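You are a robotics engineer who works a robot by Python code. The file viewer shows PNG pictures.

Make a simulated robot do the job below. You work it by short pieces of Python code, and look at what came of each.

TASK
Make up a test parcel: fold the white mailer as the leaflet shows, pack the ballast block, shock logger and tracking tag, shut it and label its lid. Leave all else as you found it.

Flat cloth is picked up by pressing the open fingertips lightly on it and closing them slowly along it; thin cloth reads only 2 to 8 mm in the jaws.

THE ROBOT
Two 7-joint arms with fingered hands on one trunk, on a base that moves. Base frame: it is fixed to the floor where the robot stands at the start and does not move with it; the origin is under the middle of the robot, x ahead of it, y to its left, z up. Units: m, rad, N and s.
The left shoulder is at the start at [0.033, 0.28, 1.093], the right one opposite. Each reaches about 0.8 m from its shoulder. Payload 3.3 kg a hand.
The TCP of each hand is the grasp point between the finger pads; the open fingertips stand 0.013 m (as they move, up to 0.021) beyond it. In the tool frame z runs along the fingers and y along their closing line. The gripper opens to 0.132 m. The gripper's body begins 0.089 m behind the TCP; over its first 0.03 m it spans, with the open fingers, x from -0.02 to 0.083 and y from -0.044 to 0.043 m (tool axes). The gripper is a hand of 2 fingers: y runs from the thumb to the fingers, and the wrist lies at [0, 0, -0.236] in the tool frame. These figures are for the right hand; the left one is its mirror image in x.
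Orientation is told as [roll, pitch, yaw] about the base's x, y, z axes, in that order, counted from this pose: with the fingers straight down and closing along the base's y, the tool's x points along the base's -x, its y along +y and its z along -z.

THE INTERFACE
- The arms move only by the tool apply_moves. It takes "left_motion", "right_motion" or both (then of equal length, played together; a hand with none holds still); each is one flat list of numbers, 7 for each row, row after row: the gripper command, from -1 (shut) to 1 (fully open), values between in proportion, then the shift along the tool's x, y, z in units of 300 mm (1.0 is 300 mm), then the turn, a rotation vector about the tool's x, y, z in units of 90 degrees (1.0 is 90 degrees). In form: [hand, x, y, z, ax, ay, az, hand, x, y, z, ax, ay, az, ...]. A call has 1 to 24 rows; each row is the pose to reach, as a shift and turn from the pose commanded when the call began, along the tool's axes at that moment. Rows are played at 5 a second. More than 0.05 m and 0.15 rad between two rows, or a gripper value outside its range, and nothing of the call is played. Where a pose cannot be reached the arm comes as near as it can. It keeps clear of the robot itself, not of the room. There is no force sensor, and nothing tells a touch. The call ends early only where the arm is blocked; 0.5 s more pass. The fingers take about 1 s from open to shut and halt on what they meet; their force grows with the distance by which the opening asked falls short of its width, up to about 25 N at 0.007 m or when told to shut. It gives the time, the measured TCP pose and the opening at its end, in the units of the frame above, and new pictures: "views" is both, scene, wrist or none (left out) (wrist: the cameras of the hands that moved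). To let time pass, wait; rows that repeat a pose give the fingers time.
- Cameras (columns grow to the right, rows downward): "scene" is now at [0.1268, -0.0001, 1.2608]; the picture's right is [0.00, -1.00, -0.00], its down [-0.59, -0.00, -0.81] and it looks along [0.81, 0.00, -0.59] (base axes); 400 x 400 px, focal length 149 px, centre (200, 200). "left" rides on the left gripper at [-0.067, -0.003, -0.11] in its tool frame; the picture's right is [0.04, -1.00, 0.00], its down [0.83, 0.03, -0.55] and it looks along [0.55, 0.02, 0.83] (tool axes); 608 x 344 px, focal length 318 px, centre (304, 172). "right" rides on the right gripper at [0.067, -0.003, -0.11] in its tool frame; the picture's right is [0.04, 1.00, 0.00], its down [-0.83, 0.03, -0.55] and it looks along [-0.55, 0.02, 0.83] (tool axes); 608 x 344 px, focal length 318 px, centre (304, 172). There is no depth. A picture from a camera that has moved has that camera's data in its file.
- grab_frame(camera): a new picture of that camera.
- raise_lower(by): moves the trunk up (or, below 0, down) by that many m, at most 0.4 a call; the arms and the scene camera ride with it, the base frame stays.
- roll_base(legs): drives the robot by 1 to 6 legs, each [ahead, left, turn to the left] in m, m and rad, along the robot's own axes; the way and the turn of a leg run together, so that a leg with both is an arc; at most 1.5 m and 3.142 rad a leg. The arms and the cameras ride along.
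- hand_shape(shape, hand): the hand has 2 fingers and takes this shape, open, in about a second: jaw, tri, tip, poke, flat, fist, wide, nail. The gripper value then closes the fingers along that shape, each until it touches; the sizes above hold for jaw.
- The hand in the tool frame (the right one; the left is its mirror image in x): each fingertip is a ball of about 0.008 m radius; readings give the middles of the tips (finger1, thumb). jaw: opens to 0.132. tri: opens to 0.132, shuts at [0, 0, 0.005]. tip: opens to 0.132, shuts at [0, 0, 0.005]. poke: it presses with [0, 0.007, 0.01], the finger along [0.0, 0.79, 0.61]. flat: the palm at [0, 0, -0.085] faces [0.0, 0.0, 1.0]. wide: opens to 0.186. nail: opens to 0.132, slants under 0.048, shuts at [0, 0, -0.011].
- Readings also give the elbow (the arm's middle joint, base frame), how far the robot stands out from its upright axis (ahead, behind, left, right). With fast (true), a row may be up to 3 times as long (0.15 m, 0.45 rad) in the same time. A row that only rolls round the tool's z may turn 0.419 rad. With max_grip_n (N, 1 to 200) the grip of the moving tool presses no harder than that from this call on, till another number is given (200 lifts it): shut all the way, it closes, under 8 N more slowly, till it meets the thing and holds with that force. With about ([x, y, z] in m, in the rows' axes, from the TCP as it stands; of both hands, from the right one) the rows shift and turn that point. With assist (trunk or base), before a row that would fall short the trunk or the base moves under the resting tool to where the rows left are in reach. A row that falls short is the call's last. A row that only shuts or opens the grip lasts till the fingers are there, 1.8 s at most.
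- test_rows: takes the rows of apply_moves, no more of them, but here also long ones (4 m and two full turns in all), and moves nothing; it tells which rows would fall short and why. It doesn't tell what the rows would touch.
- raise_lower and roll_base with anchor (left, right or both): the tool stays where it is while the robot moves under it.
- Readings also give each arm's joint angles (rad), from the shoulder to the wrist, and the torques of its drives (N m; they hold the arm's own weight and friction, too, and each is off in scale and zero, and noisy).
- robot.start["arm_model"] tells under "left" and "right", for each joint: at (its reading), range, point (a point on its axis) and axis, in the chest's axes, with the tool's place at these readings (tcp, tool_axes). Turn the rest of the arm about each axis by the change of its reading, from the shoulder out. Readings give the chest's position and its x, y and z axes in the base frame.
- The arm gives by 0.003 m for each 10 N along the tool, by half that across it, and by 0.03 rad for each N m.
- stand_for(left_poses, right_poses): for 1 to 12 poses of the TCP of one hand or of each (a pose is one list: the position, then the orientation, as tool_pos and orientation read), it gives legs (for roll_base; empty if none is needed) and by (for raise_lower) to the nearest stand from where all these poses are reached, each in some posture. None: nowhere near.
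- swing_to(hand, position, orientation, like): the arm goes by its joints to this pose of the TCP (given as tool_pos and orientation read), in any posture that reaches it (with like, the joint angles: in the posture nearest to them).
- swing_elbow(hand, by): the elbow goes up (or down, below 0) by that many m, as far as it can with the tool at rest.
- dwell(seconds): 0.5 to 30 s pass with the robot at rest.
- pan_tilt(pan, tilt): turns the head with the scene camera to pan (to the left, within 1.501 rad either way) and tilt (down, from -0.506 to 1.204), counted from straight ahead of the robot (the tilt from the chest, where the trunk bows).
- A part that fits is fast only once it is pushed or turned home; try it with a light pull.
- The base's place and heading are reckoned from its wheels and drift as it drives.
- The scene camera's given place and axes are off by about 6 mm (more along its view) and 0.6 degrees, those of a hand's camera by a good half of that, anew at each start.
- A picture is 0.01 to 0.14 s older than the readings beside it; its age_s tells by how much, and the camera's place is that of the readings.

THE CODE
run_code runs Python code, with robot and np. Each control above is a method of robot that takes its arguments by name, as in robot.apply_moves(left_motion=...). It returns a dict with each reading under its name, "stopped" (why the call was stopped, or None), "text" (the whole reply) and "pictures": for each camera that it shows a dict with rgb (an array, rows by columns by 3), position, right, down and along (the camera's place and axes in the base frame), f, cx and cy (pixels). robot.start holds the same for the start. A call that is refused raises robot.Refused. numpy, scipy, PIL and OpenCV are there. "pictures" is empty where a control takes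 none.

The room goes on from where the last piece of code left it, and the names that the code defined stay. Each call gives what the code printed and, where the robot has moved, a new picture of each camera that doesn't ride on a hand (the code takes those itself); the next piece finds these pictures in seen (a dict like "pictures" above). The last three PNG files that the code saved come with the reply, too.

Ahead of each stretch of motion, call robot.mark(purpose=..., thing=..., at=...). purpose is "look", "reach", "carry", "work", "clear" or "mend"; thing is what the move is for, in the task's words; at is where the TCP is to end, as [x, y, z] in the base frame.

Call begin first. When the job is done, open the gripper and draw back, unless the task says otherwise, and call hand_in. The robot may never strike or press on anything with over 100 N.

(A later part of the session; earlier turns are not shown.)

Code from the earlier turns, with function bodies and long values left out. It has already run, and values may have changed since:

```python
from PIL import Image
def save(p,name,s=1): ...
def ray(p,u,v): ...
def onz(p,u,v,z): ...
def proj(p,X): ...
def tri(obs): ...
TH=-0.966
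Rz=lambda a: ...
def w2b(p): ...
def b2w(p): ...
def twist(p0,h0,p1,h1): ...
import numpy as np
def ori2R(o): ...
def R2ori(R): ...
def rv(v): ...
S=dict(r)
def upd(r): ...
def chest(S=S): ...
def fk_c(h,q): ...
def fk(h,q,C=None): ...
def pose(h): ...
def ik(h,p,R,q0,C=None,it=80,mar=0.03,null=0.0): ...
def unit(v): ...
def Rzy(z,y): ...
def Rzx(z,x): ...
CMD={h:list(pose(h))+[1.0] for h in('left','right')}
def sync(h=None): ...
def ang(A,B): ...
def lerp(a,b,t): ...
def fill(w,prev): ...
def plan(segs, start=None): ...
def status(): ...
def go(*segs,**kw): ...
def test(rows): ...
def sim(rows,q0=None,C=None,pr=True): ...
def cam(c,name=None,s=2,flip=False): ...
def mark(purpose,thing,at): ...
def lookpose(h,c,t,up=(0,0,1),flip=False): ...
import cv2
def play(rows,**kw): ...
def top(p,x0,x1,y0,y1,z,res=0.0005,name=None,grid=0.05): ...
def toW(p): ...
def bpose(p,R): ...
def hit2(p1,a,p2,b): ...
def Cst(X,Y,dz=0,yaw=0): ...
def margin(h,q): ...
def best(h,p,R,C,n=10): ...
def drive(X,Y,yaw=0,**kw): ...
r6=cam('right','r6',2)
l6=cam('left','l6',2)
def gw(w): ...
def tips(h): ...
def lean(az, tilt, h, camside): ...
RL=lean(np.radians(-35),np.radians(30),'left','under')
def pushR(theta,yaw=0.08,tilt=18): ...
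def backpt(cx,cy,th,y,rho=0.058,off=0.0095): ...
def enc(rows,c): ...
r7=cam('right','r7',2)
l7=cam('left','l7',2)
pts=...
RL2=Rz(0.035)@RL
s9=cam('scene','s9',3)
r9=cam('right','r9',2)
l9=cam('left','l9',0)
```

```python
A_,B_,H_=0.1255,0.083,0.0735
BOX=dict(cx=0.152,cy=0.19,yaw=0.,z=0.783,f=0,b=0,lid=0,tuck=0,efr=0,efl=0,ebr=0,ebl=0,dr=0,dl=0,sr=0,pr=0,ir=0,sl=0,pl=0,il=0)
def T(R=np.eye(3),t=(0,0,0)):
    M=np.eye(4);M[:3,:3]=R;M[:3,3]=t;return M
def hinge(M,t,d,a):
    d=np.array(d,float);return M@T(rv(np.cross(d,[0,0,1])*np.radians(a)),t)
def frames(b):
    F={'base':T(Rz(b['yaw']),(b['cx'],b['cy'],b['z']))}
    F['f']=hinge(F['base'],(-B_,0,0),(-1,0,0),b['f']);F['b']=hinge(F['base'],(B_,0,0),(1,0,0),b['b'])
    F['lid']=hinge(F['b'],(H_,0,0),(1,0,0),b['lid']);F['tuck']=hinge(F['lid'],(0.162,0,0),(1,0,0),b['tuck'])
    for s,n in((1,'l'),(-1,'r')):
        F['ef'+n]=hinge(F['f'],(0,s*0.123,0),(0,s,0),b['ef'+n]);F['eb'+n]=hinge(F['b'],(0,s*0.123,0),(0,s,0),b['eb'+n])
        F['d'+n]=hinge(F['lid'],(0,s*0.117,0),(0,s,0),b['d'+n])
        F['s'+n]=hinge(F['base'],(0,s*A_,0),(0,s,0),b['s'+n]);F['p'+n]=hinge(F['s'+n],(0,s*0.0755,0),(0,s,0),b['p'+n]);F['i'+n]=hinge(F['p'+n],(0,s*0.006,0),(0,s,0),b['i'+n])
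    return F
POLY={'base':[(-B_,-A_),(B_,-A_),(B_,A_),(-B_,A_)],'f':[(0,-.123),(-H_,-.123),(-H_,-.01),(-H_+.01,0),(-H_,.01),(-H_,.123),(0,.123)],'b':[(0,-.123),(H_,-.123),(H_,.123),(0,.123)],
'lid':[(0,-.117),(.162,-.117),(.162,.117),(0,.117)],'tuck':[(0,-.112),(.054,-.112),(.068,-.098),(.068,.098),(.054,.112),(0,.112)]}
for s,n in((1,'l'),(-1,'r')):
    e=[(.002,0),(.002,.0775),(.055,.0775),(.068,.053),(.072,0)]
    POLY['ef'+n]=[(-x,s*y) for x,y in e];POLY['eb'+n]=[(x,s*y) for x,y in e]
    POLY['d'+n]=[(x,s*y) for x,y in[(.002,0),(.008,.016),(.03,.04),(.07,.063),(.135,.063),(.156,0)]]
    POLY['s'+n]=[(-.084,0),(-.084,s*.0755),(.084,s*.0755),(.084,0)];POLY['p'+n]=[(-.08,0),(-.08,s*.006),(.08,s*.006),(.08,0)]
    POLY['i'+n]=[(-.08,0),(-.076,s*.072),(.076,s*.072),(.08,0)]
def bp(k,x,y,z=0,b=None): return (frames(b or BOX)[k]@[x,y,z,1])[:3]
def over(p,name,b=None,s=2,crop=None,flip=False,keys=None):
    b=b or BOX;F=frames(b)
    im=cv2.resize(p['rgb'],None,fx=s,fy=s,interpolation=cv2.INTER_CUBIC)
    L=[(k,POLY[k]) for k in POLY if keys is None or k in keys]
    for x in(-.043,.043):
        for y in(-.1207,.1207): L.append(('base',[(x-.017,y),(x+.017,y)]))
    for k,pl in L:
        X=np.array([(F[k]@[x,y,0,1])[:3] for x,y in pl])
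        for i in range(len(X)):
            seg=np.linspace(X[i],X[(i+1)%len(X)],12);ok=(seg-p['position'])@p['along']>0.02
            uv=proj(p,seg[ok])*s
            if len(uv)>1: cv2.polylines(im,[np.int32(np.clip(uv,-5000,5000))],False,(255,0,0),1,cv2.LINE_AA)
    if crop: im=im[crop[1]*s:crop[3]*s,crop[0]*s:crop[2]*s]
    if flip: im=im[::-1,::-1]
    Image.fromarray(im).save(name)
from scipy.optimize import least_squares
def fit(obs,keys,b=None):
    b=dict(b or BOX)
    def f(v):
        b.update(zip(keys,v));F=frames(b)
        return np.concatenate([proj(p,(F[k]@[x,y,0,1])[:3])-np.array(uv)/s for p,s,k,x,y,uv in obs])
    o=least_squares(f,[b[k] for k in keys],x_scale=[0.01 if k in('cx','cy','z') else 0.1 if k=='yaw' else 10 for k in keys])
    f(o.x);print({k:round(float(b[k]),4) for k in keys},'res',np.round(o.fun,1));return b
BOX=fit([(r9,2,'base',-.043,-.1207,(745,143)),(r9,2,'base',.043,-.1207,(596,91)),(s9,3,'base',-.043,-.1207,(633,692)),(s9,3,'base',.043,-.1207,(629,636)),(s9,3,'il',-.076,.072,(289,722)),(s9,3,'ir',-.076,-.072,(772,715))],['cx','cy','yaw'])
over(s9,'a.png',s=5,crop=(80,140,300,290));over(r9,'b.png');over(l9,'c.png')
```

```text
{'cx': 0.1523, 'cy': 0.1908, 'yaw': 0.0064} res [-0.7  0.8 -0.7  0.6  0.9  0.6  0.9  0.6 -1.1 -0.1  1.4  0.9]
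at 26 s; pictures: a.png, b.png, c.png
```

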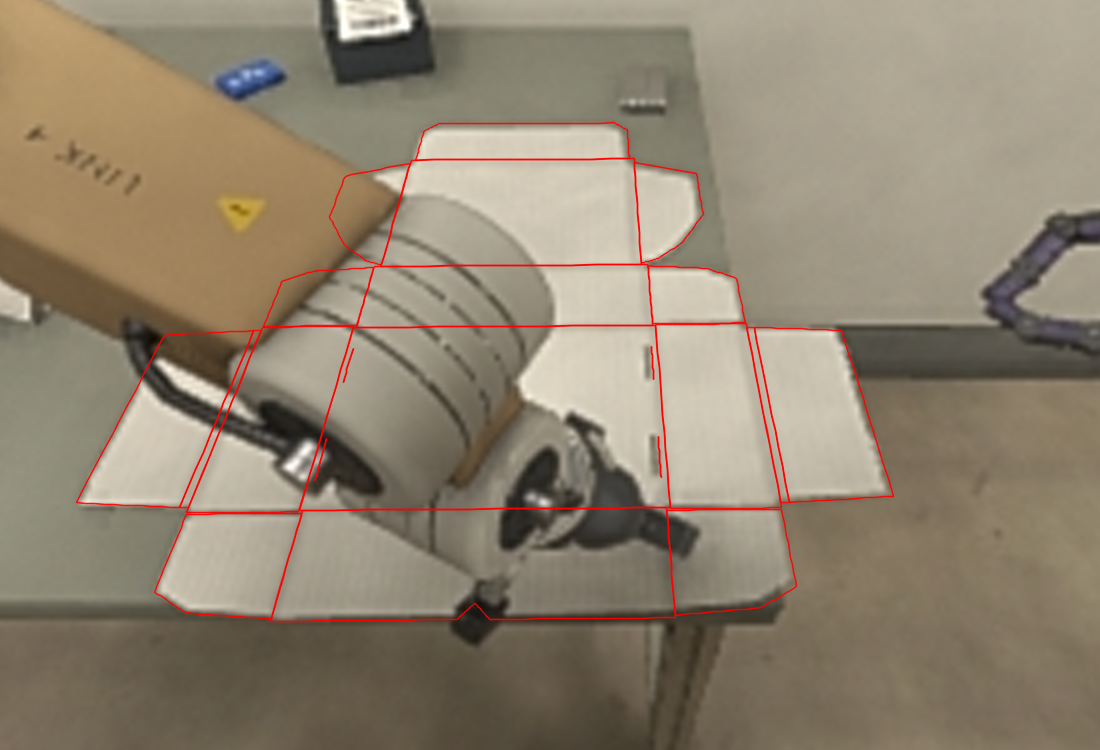

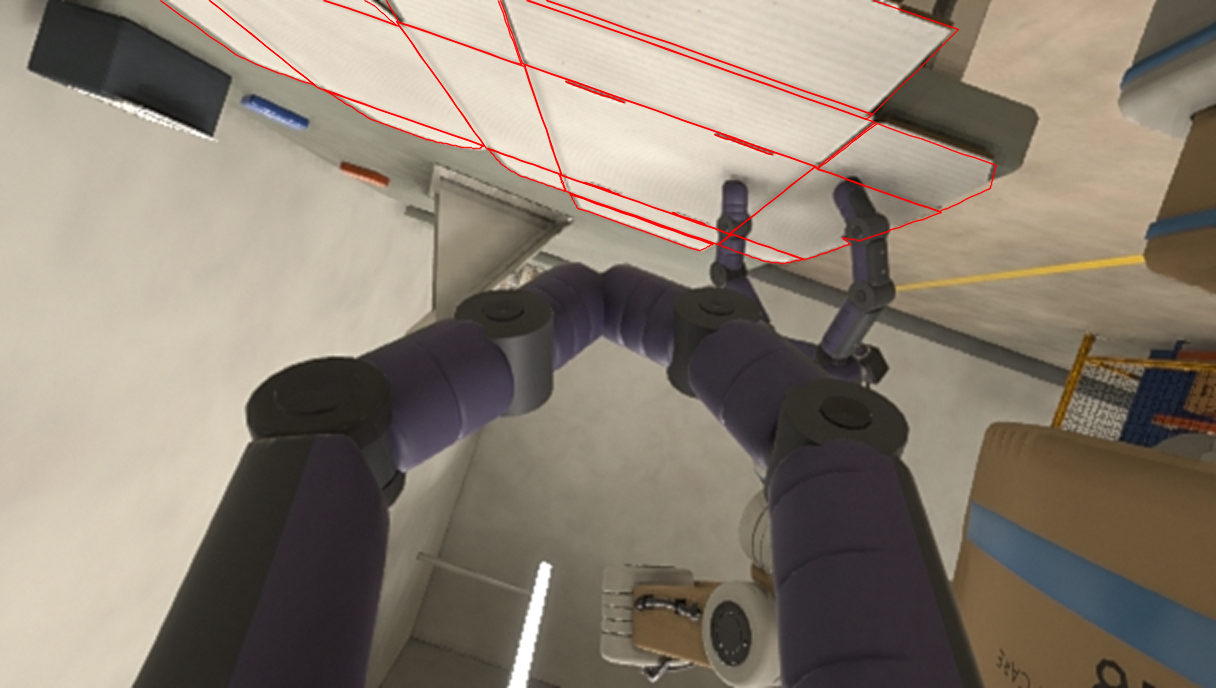

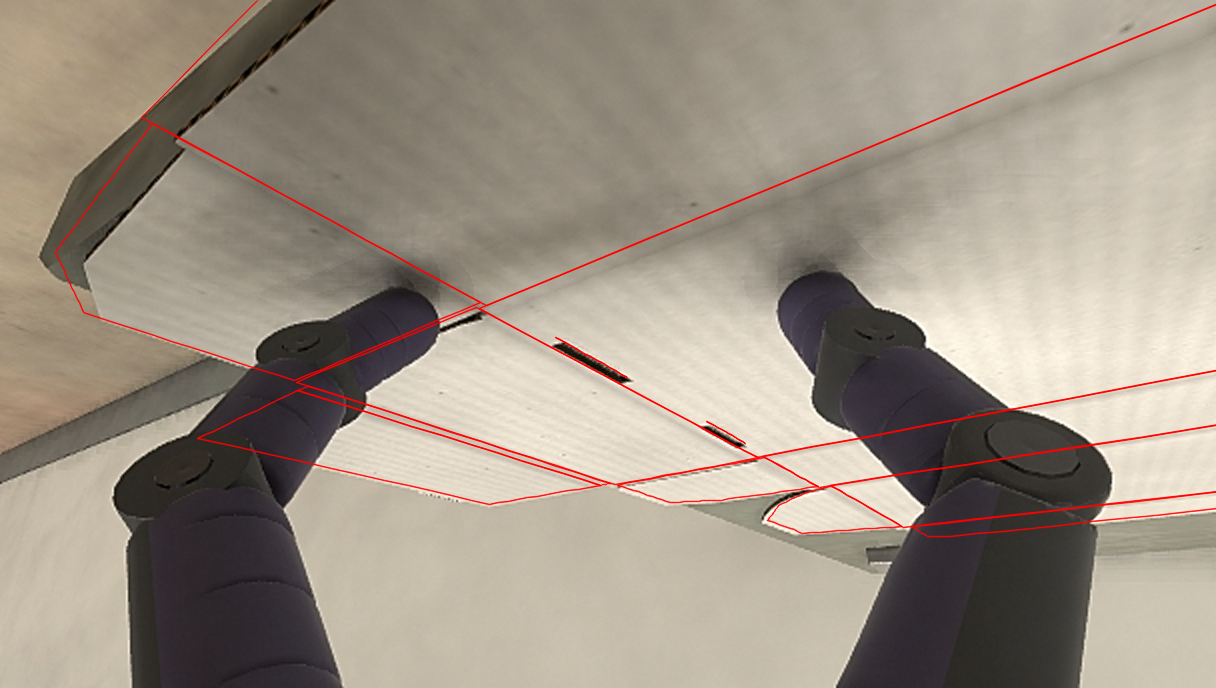

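```python
Rp=pushR(-np.pi/2,0.35,8)
pp=np.array([0.112,-0.068,0.783])
pre=pp-Rp[:,2]*0.06
segs=[dict(right=(pre+[0,-0.01,0.01],Rp,gw(0.05)),left=([0.066,0.102,0.812],),w=0.148),dict(right=(pp,),v=0.025)]
rows=plan(segs);sim(rows);test(rows)
mark('reach','white mailer (overhanging right side wall)',pp)
r=play(rows);status()
r10=cam('right','r10',2);over(r10,'right.png')
```

```text
right maxerr 0.0000 at 4/17 qend [ 0.79  1.07 -1.46  1.64  0.1   0.65  0.86]
left maxerr 0.0001 at 0/17 qend [ 1.94 -0.07 -1.91  2.03 -1.07 -0.41  1.49]
every row is in reach
left fingertips at the last pose, as now bent (base frame): [[0.386, 0.467, 0.805], [0.477, 0.47, 0.806]]
right fingertips at the last pose, as now bent (base frame): [[0.322, 0.341, 0.789], [0.319, 0.34, 0.779]]
left p [0.069  0.0996 0.8092] err [ 3.  -2.4 -2.8] aerr 0.004 w 0.071 q [1.939, -0.079, -1.911, 2.03, -1.086, -0.408, 1.504] tq [11.5, 1.87, 5.52, -0.16, -0.15, -0.41, 0.06]
right p [ 0.1109 -0.0701  0.7847] err [-1.1 -2.1  1.7] aerr 0.004 w 0.0485 q [0.775, 1.084, -1.449, 1.667, 0.099, 0.641, 0.853] tq [6.64, 4.08, 4.08, 1.89, 0.81, 0.26, 0.02]
at 30 s; pictures: scene, right.png
```

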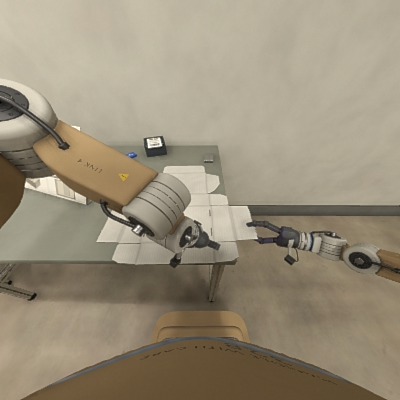

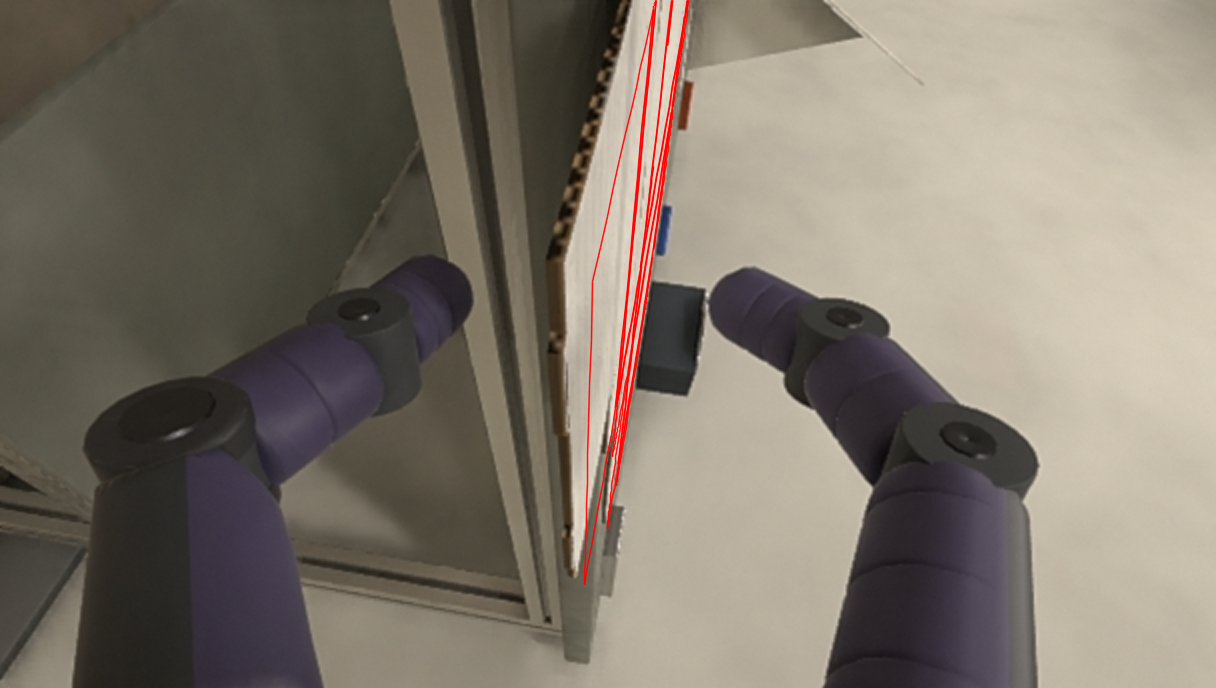

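```python
pe=pp+[-0.084,-0.104,0]
mark('work','white mailer (pull it to the corner)',pe)
r=go(dict(right=(None,None,-1)),dict(right=(pe,),v=0.018),max_grip_n=20)
status()
s11=cam('scene','s11',3);l11=cam('left','l11',0)
BOX.update(cx=0.068,cy=0.087)
over(s11,'a.png',s=5,crop=(80,150,330,330));over(l11,'c.png')
```

```text
left p [0.0689 0.0996 0.8091] err [ 2.9 -2.4 -2.9] aerr 0.004 w 0.071 q [1.939, -0.077, -1.911, 2.03, -1.084, -0.408, 1.501] tq [11.09, 2.8, 5.48, -0.22, -0.09, -0.39, 0.0]
right p [ 0.0274 -0.1735  0.7833] err [-0.6 -1.5  0.3] aerr 0.005 w 0.0 q [0.55, 1.379, -1.447, 1.693, 0.302, 0.916, 0.845] tq [4.02, 6.41, 3.18, 0.2, 0.72, 0.3, 0.07]
at 34 s; pictures: scene, scene.png, a.png, c.png
```

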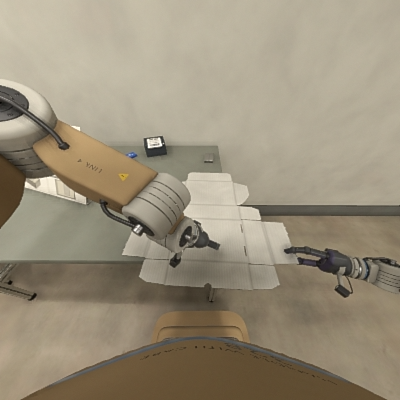

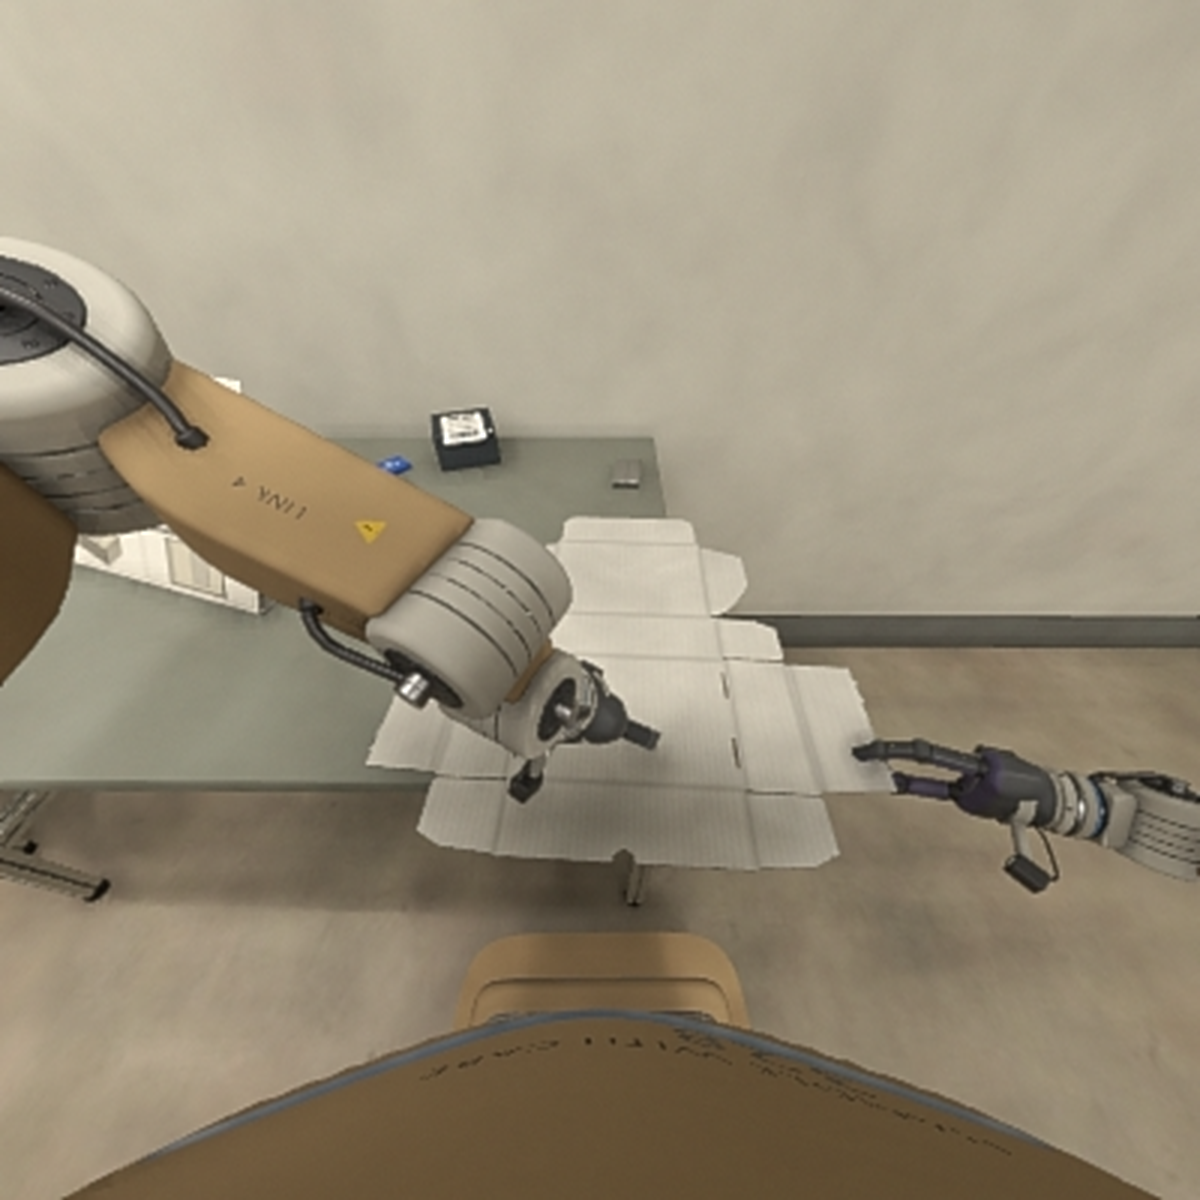

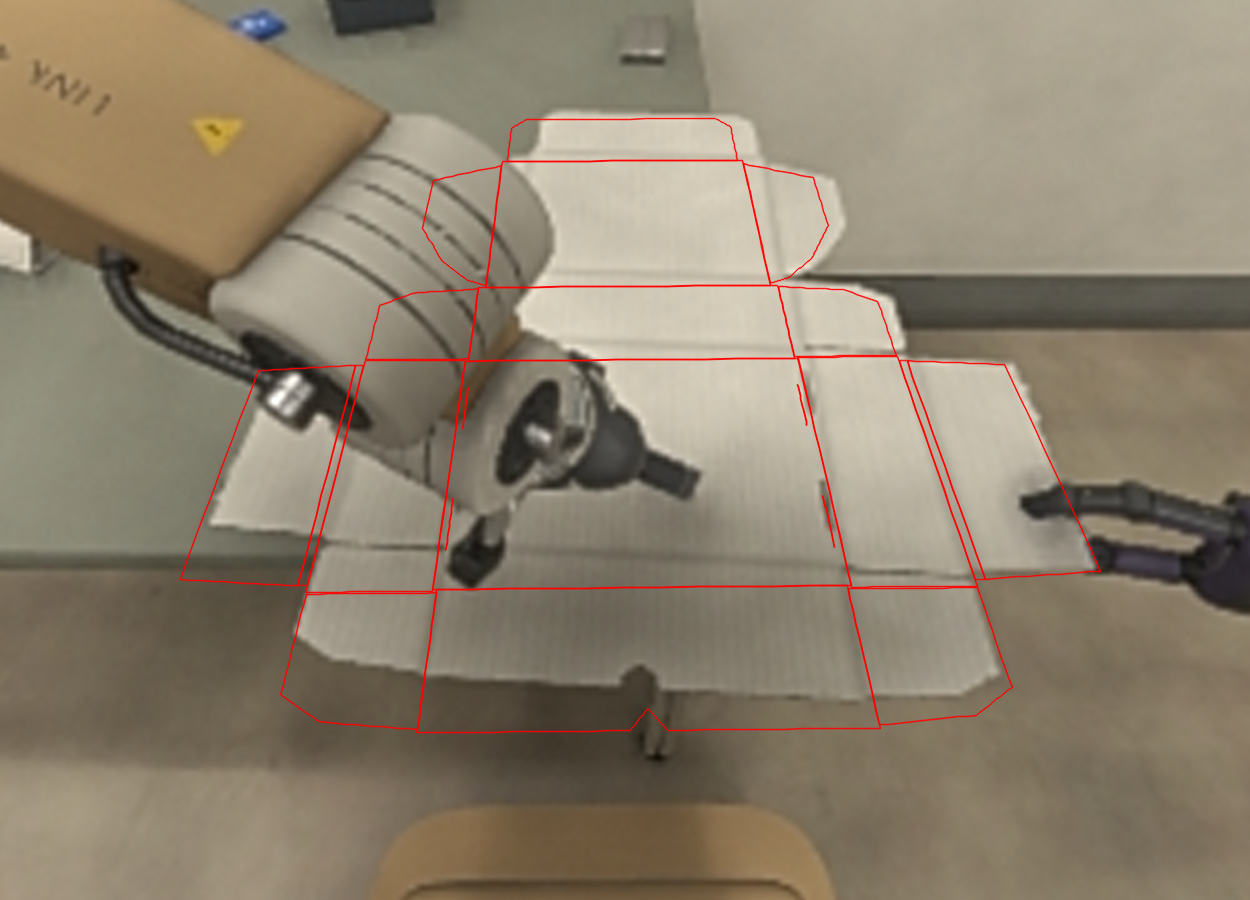

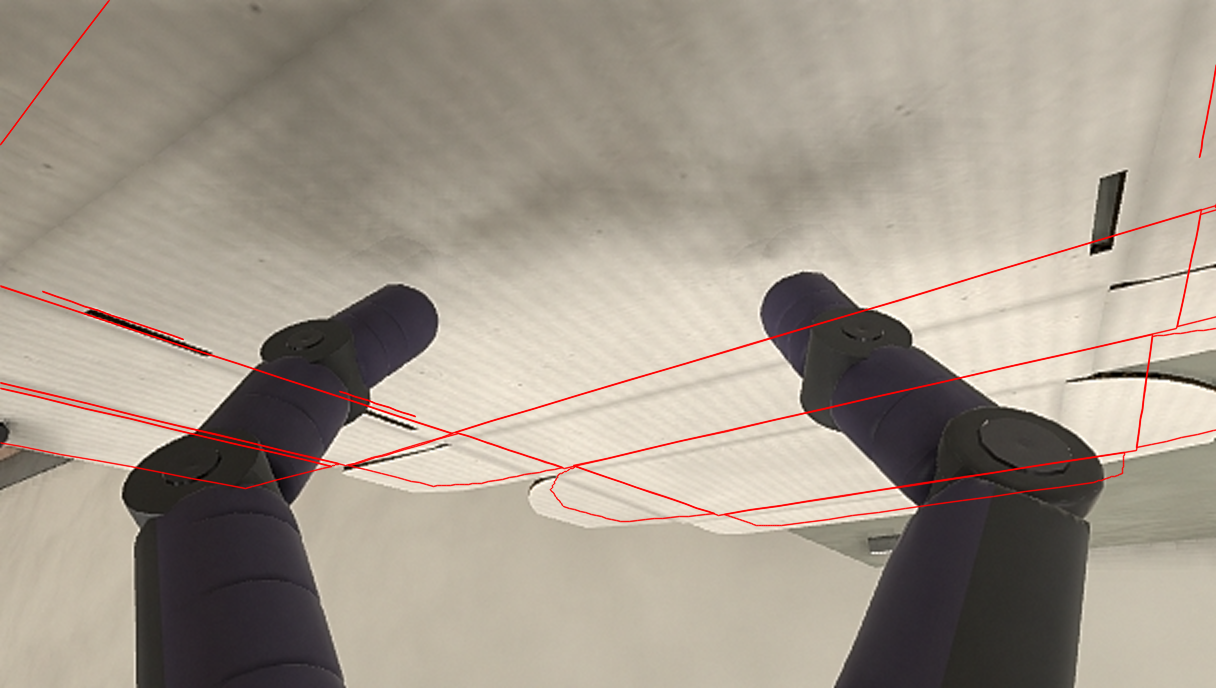

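```python
BOX=fit([(l11,2,'base',-.043,-.1207,(147,332)),(l11,2,'base',.043,.1207,(1108,213)),(l11,2,'base',.083,-.124,(450,445)),(l11,2,'base',.083,.124,(1112,287)),(s11,3,'base',-.043,-.1207,(736,752)),(s11,3,'base',.043,-.1207,(725,685)),(s11,3,'il',-.076,.072,(366,765)),(s11,3,'ir',.076,-.072,(850,668)),(s11,3,'f',-.0635,0,(624,849))],['cx','cy','yaw'])
BOX['cx']-=0.002
def B2W(p,b=None):
    b=b or BOX;return np.array([b['cx'],b['cy'],b['z']])+Rz(b['yaw'])@np.array(p,float)
def RB(R): return Rz(BOX['yaw'])@R
def backpt(th,y,rho=0.056,off=0.0105):
    return B2W([B_+rho*np.cos(th)+off*np.sin(th),y,rho*np.sin(th)-off*np.cos(th)])
def tcp(tip,R): return np.array(tip)-R[:,2]*0.005
R0b=RB(pushR(0.15,0.05,20))
out=CMD['right'][0]-Rp[:,2]*0.045
segs=[dict(right=(None,None,gw(0.03))),dict(right=(out,),v=0.03),
 dict(right=(B2W([0.06,-0.315,0.05]),RB(pushR(-0.7,0.25,20)),-1)),
 dict(right=(B2W([0.135,-0.24,0.02]),RB(pushR(0,0.12,20)))),
 dict(right=(B2W([0.135,-0.20,-0.02]),R0b)),
 dict(right=(B2W([0.139,-0.116,-0.03]),R0b))]
for d in range(0,130,20):
    segs.append(dict(right=(backpt(np.radians(d),-0.114),RB(pushR(max(0.15,np.radians(d)),0.05,20)))))
rows=plan(segs);q=sim(rows);print(np.round(q['right'][::3],2));test(rows)
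print(B2W([0.139,-0.116,-0.03]),B2W([0.139,-0.123,0]))
```

```text
{'cx': 0.0876, 'cy': 0.0761, 'yaw': -0.0694} res [ 0.5  3.2  1.9  0.  -2.9  0.4  0.2 -0.4  2.   0.3  2.   0.   0.8 -2.1  2.   0.6  1.2  0.6]
right maxerr 0.0001 at 17/39 qend [ 1.69  0.86 -2.38  1.6   0.32  0.68 -2.35]
[[ 0.56  1.36 -1.45  1.68  0.28  0.91  0.84]
 [ 0.59  1.43 -1.44  1.59  0.27  1.05  0.78]
 [ 0.89  1.4  -1.47  1.51 -0.09  1.06  0.35]
 [ 1.19  1.32 -1.57  1.39 -0.38  1.04 -0.07]
 [ 1.27  1.11 -1.68  1.2  -0.33  1.09 -0.39]
 [ 1.32  0.87 -1.81  0.93 -0.21  1.19 -0.65]
 [ 1.24  0.66 -1.83  0.8  -0.1   1.17 -0.77]
 [ 1.27  0.63 -1.8   0.95 -0.13  1.   -0.73]
 [ 1.36  0.69 -1.89  1.07 -0.04  0.95 -0.96]
 [ 1.44  0.74 -1.99  1.19  0.06  0.9  -1.23]
 [ 1.52  0.78 -2.09  1.31  0.15  0.84 -1.51]
 [ 1.6   0.82 -2.2   1.43  0.22  0.78 -1.81]
 [ 1.66  0.85 -2.31  1.54  0.28  0.72 -2.13]]
every row is in reach
right fingertips at the last pose, as now bent (base frame): [[0.358, 0.329, 0.832], [0.358, 0.336, 0.844]]
[ 0.2163 -0.0493  0.753 ] [ 0.2158 -0.0562  0.783 ]
at 34 s; pictures: scene
```

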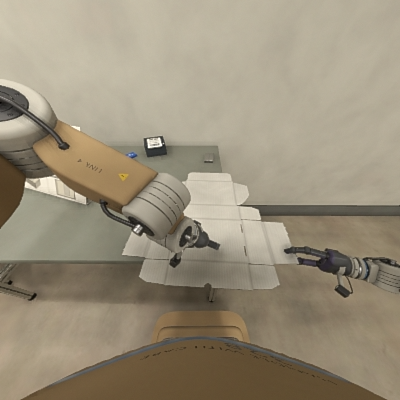

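```python
mark('work','white mailer (hold the base down)',[0.074,0.098,0.796])
r=go(dict(left=([0.074,0.098,0.80],),right=(None,None,-1),v=0.015),dict(left=([0.074,0.098,0.7925],)))
mark('reach','white mailer (under the back wall)',B2W([0.139,-0.105,-0.035]))
segs=[dict(right=(CMD['right'][0]-Rp[:,2]*0.002,None,gw(0.035)),n=2),dict(right=(out,),v=0.025),
 dict(right=(B2W([0.06,-0.315,0.05]),RB(pushR(-0.7,0.25,20)),-1)),
 dict(right=(B2W([0.135,-0.245,0.015]),RB(pushR(0,0.12,20)))),
 dict(right=(B2W([0.137,-0.21,-0.024]),R0b)),
 dict(right=(B2W([0.139,-0.108,-0.04]),R0b),v=0.03)]
r=go(*segs);status()
def look(n,c=('scene','right','left'),crop=(80,110,330,330)):
    out=[]
    for k in c:
        p=cam(k,k[0]+str(n),0);out.append(p)
        if k=='scene': over(p,'scene.png',s=5,crop=crop)
        else: over(p,k+'.png')
    return out
s12,r12,l12=look(12)
```

```text
left p [0.0766 0.0961 0.7975] err [ 2.6 -1.9  5. ] aerr 0.006 w 0.0706 q [1.894, -0.073, -1.936, 1.981, -1.047, -0.436, 1.44] tq [6.16, 1.53, 1.16, 0.44, -0.38, 0.68, -0.08]
right p [ 0.2175 -0.0453  0.742 ] err [ 0.7 -4.  -1. ] aerr 0.007 w 0.0 q [1.208, 0.567, -1.794, 0.822, -0.115, 1.051, -0.768] tq [10.12, -2.29, 3.57, 0.73, 0.7, 0.54, 0.04]
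at 40 s; pictures: scene, scene.png, right.png, left.png
```

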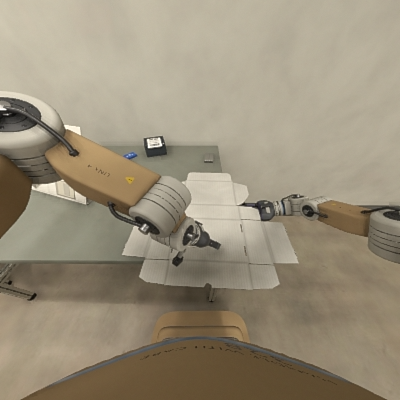

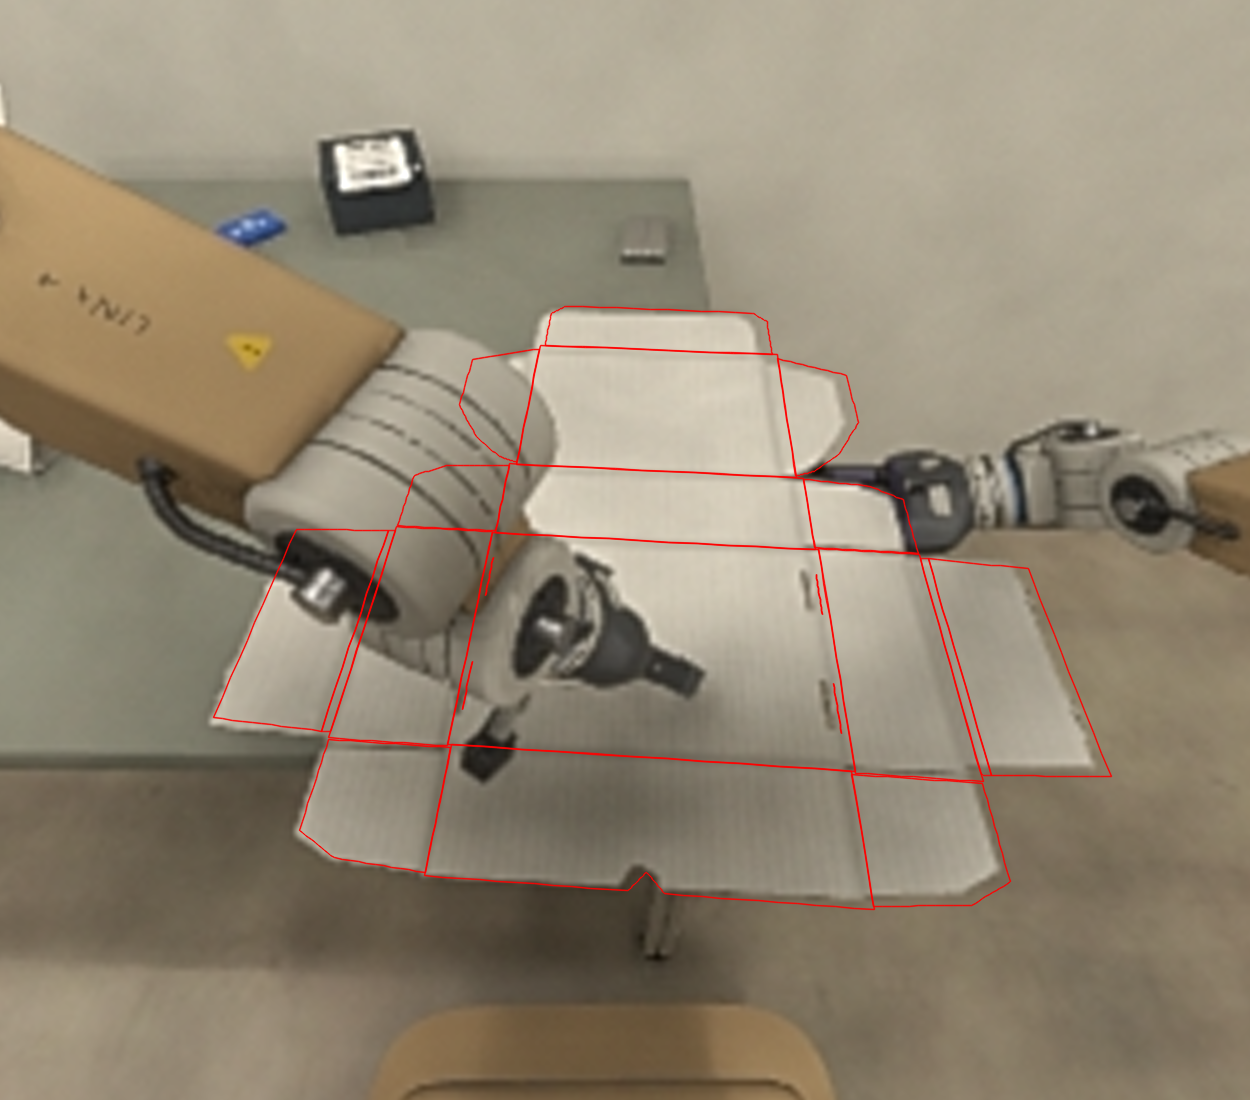

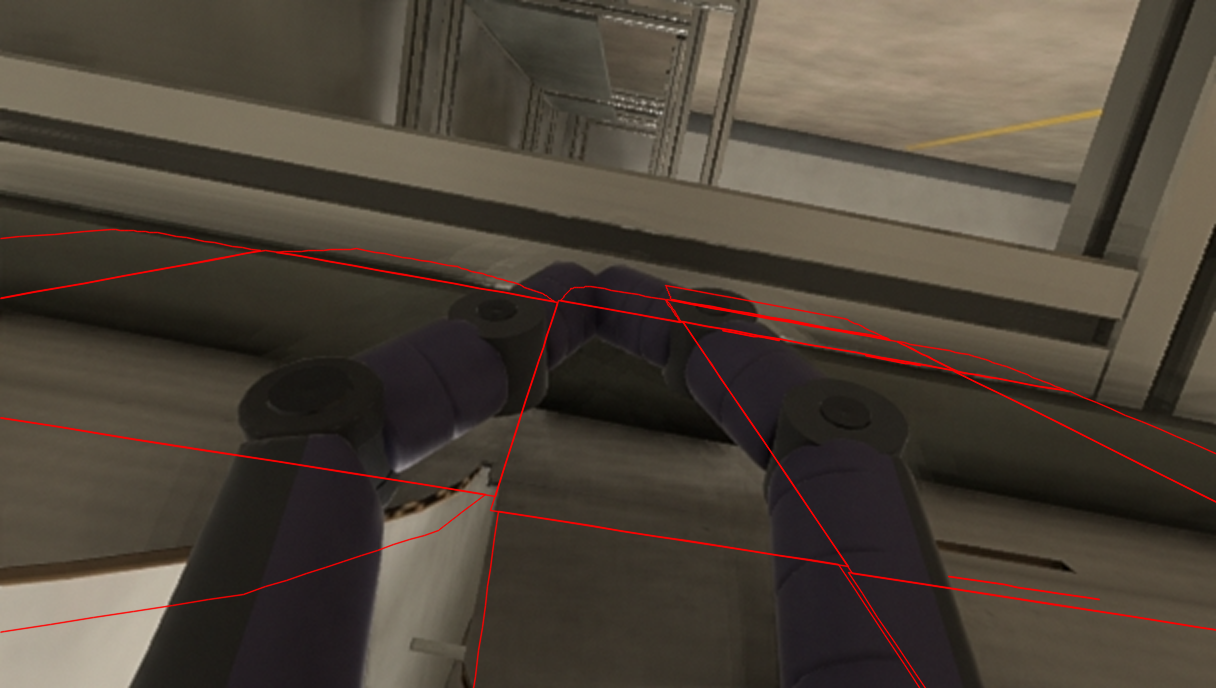

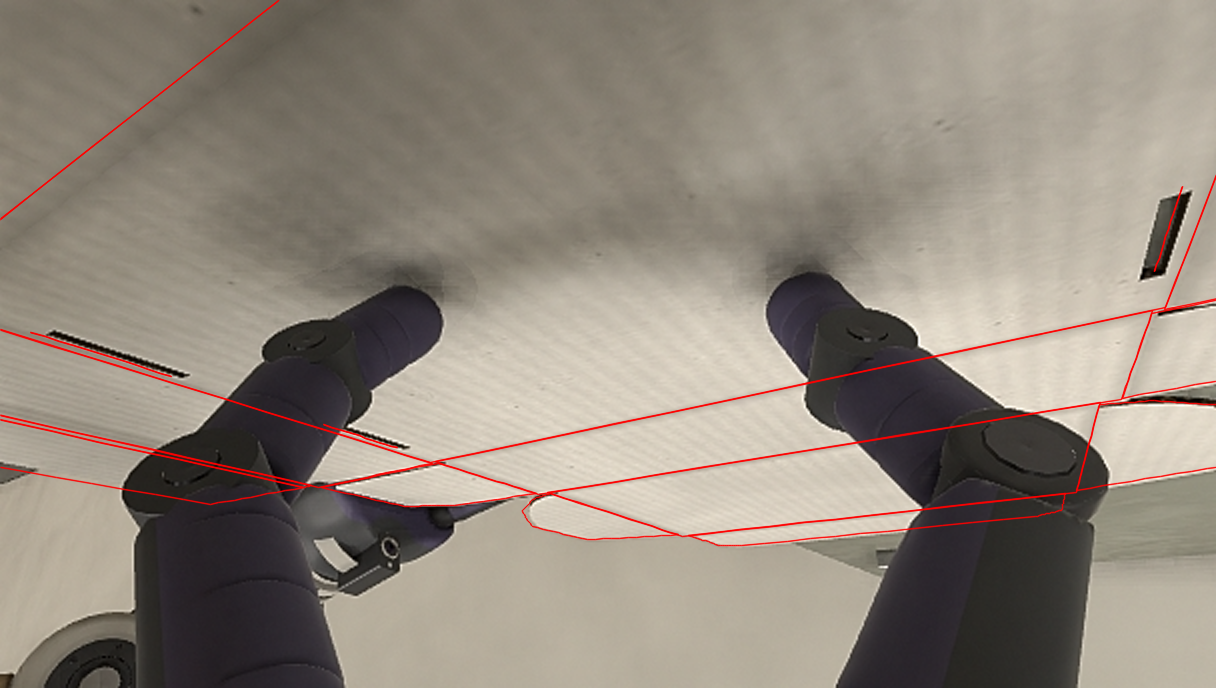

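```python
BOX['cy']+=0.006;BOX['yaw']=-0.06;BOX['z']=0.783
def backseg(d,y): return dict(right=(backpt(np.radians(d),y,rho=0.054),RB(pushR(max(0.15,np.radians(d)),0.05,20))))
mark('work','white mailer (fold up the back wall)',backpt(np.radians(115),-0.1))
r=go(dict(right=(B2W([0.138,-0.103,-0.022]),)),backseg(0,-0.103),backseg(15,-0.103),backseg(30,-0.1),backseg(45,-0.1),backseg(60,-0.1));status()
BOX['b']=60
s13,r13,l13=look(13)
```

```text
left p [0.0791 0.0988 0.8   ] err [5.1 0.8 7.5] aerr 0.015 w 0.067 q [1.906, -0.073, -1.932, 1.988, -1.066, -0.435, 1.461] tq [2.11, -3.15, 2.49, 2.1, 1.93, 2.03, -0.14]
right p [ 0.2004 -0.0303  0.8212] err [ 1.9 -5.5 -3.3] aerr 0.026 w 0.0 q [1.497, 0.745, -2.1, 1.295, 0.199, 0.813, -1.365] tq [12.38, -5.72, 8.42, 3.27, 2.32, 1.55, -0.09]
at 43 s; pictures: scene, scene.png, right.png, left.png
```

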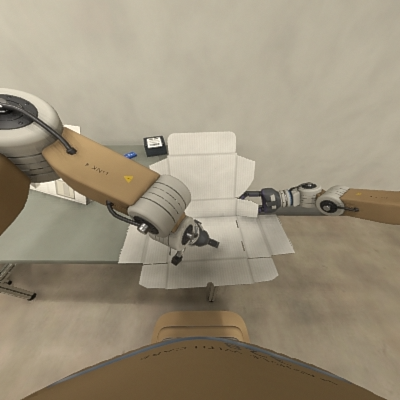

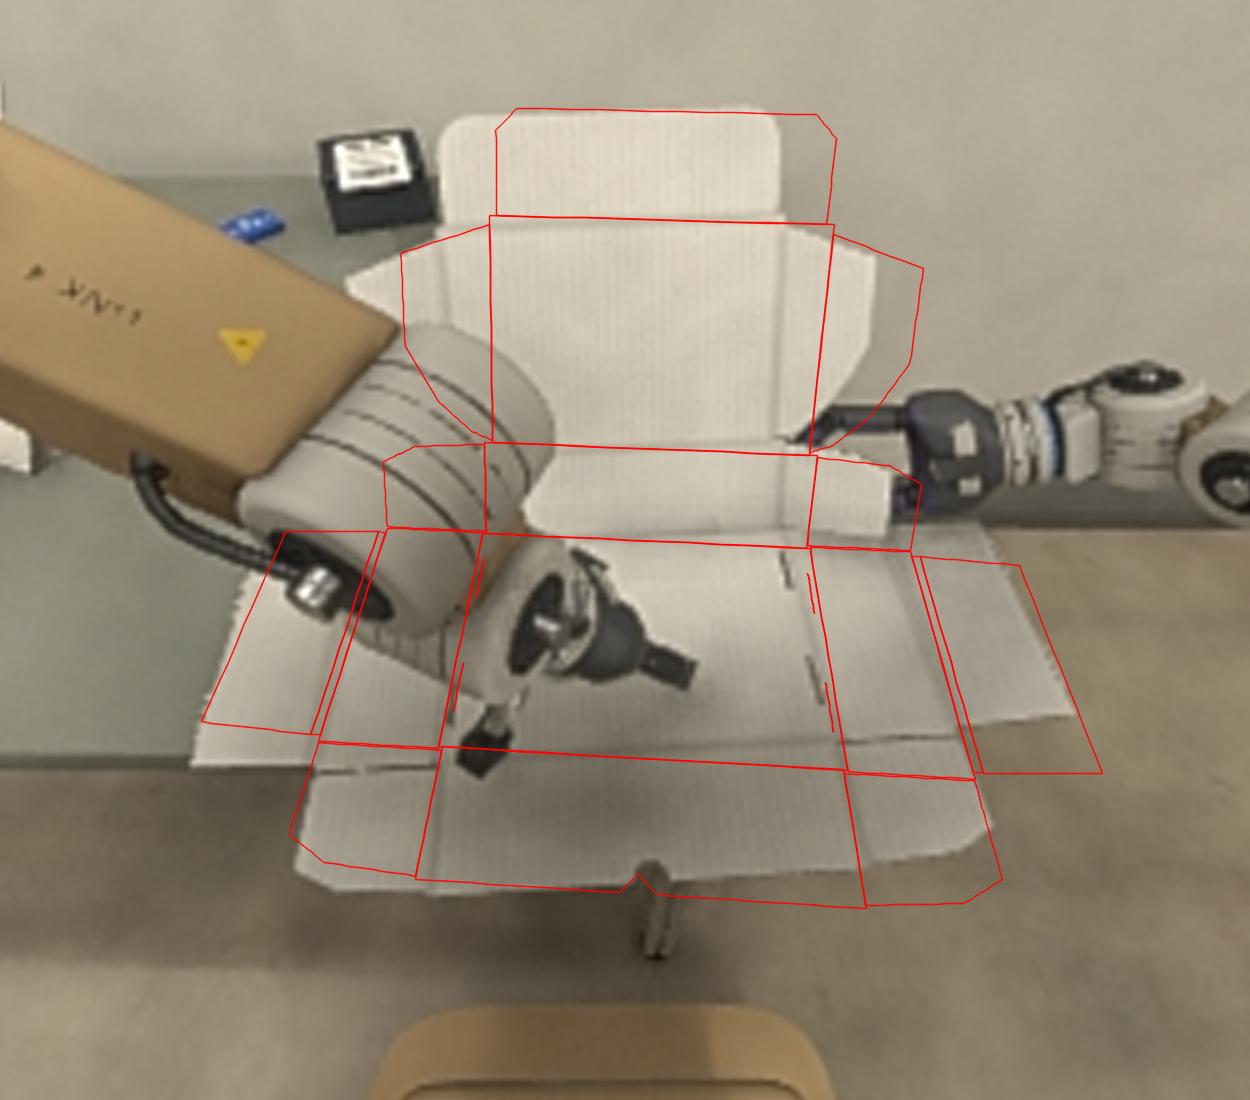

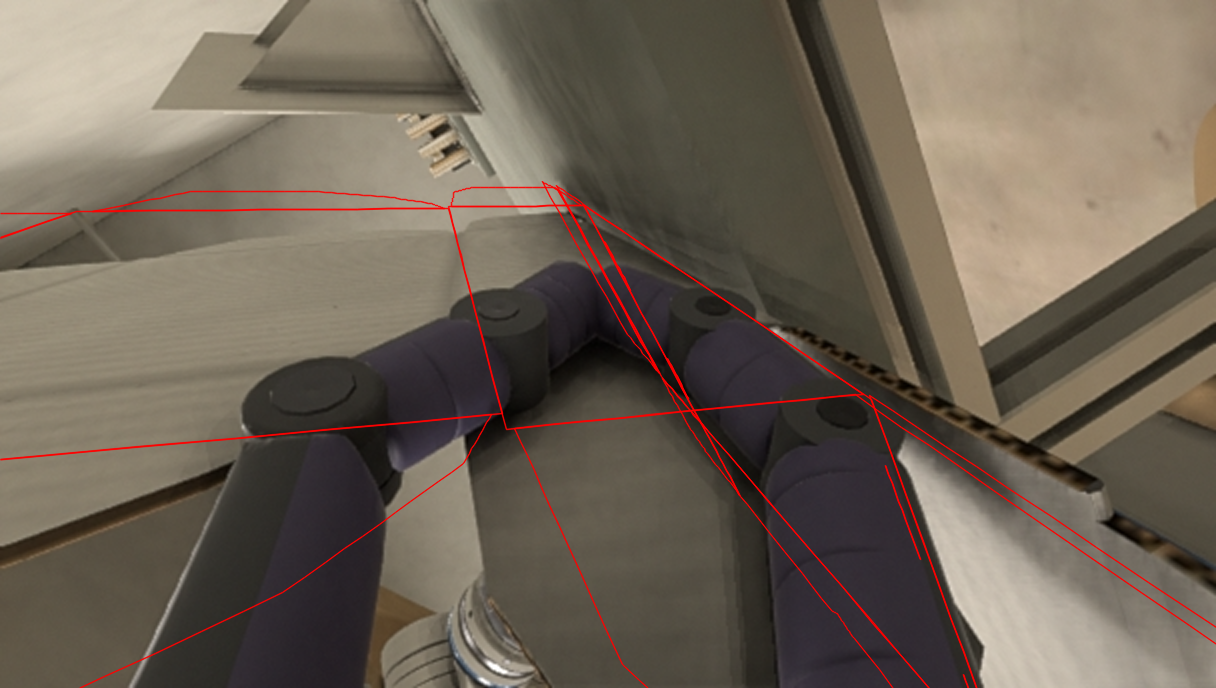

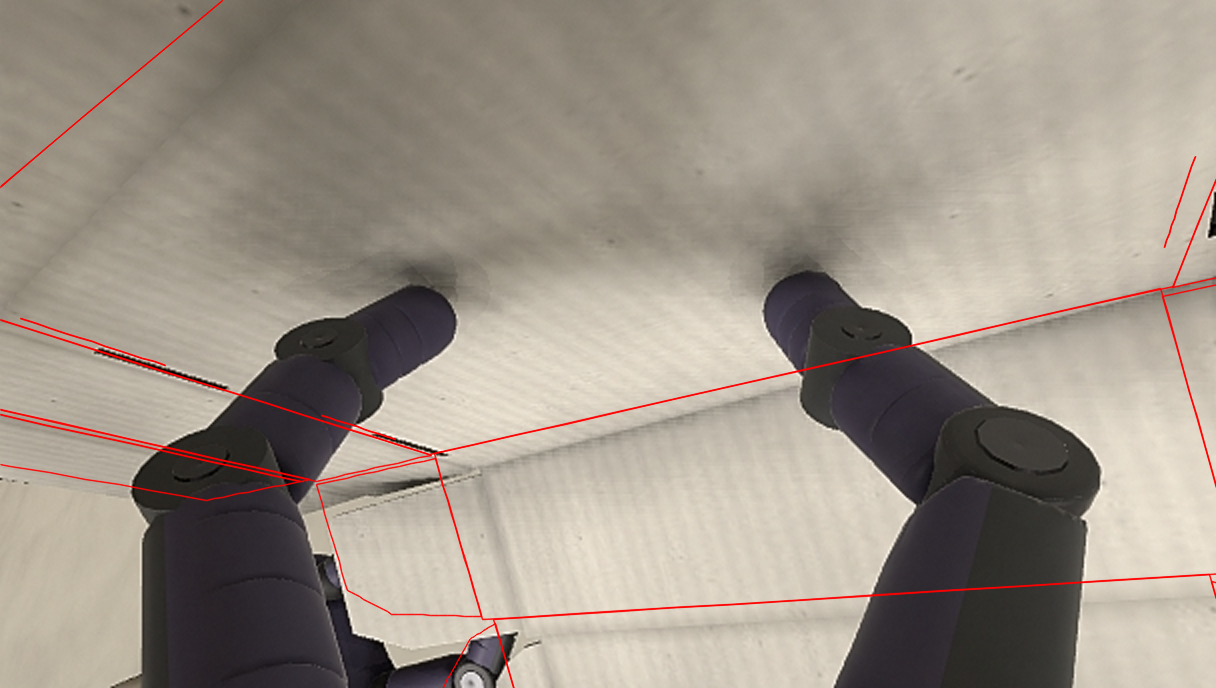

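```python
BOX.update(roll=0.,pitch=0.)
_fr=frames
def frames(b):
    b2=dict(b);b2.update(cx=0,cy=0,z=0,yaw=0)
    F=_fr(b2);M=T(Rz(b['yaw'])@rv([np.radians(b['roll']),np.radians(b['pitch']),0]),(b['cx'],b['cy'],b['z']))
    return {k:M@v for k,v in F.items()}
obs=[(l13,2,'base',-.043,-.1207,(162,369)),(l13,2,'base',.043,-.1207,(410,444)),(l13,2,'base',.083,-.123,(481,471)),(l13,2,'b',H_,-.117,(540,642)),
(s13,5,'base',-.043,-.1207,(815+400,680+550)),(s13,5,'base',.043,-.1207,(787+400,570+550)),(s13,5,'il',-.076,.072,(191+400,765+550)),(s13,5,'f',-.0635,0,(650+400,861+550)),(s13,5,'base',-.083,.125,(436+400,766+550)),
(s13,5,'lid',.162,-.117,(786+400,219+550)),(s13,5,'lid',.162,.117,(438+400,227+550)),(s13,5,'b',H_,-.117,(778+400,438+550))]
b=fit(obs,['cx','cy','yaw','z','roll','pitch','b','lid'])
over(s13,'scene.png',b,s=5,crop=(80,110,330,330));over(r13,'right.png',b);over(l13,'left.png',b)
def wrench(h,tq0=None):
    pp,RR,pts,axs=fk(h,S[h+'_joint angles']);J=np.cross(axs,pp-pts)
    return J
print(tips('left'),tips('right'))
```

```text
{'cx': 0.0896, 'cy': 0.0897, 'yaw': 0.0274, 'z': 0.7825, 'roll': -2.2195, 'pitch': -1.1654, 'b': 65.6866, 'lid': -9.0289} res [-0.6 -0.   0.3  0.2  1.2 -1.1  0.2  0.4  1.   0.7  1.2  0.4  1.  -0.5 -0.5  1.3  0.5 -0.7 -0.4 -2.2  0.5 -0.3  0.8  0.4]
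[[0.0599 0.0636 0.795 ]
 [0.1041 0.1344 0.7957]] [[ 0.199  -0.0271  0.8158]
 [ 0.2037 -0.0253  0.8237]]
at 43 s; pictures: scene.png, right.png, left.png
```

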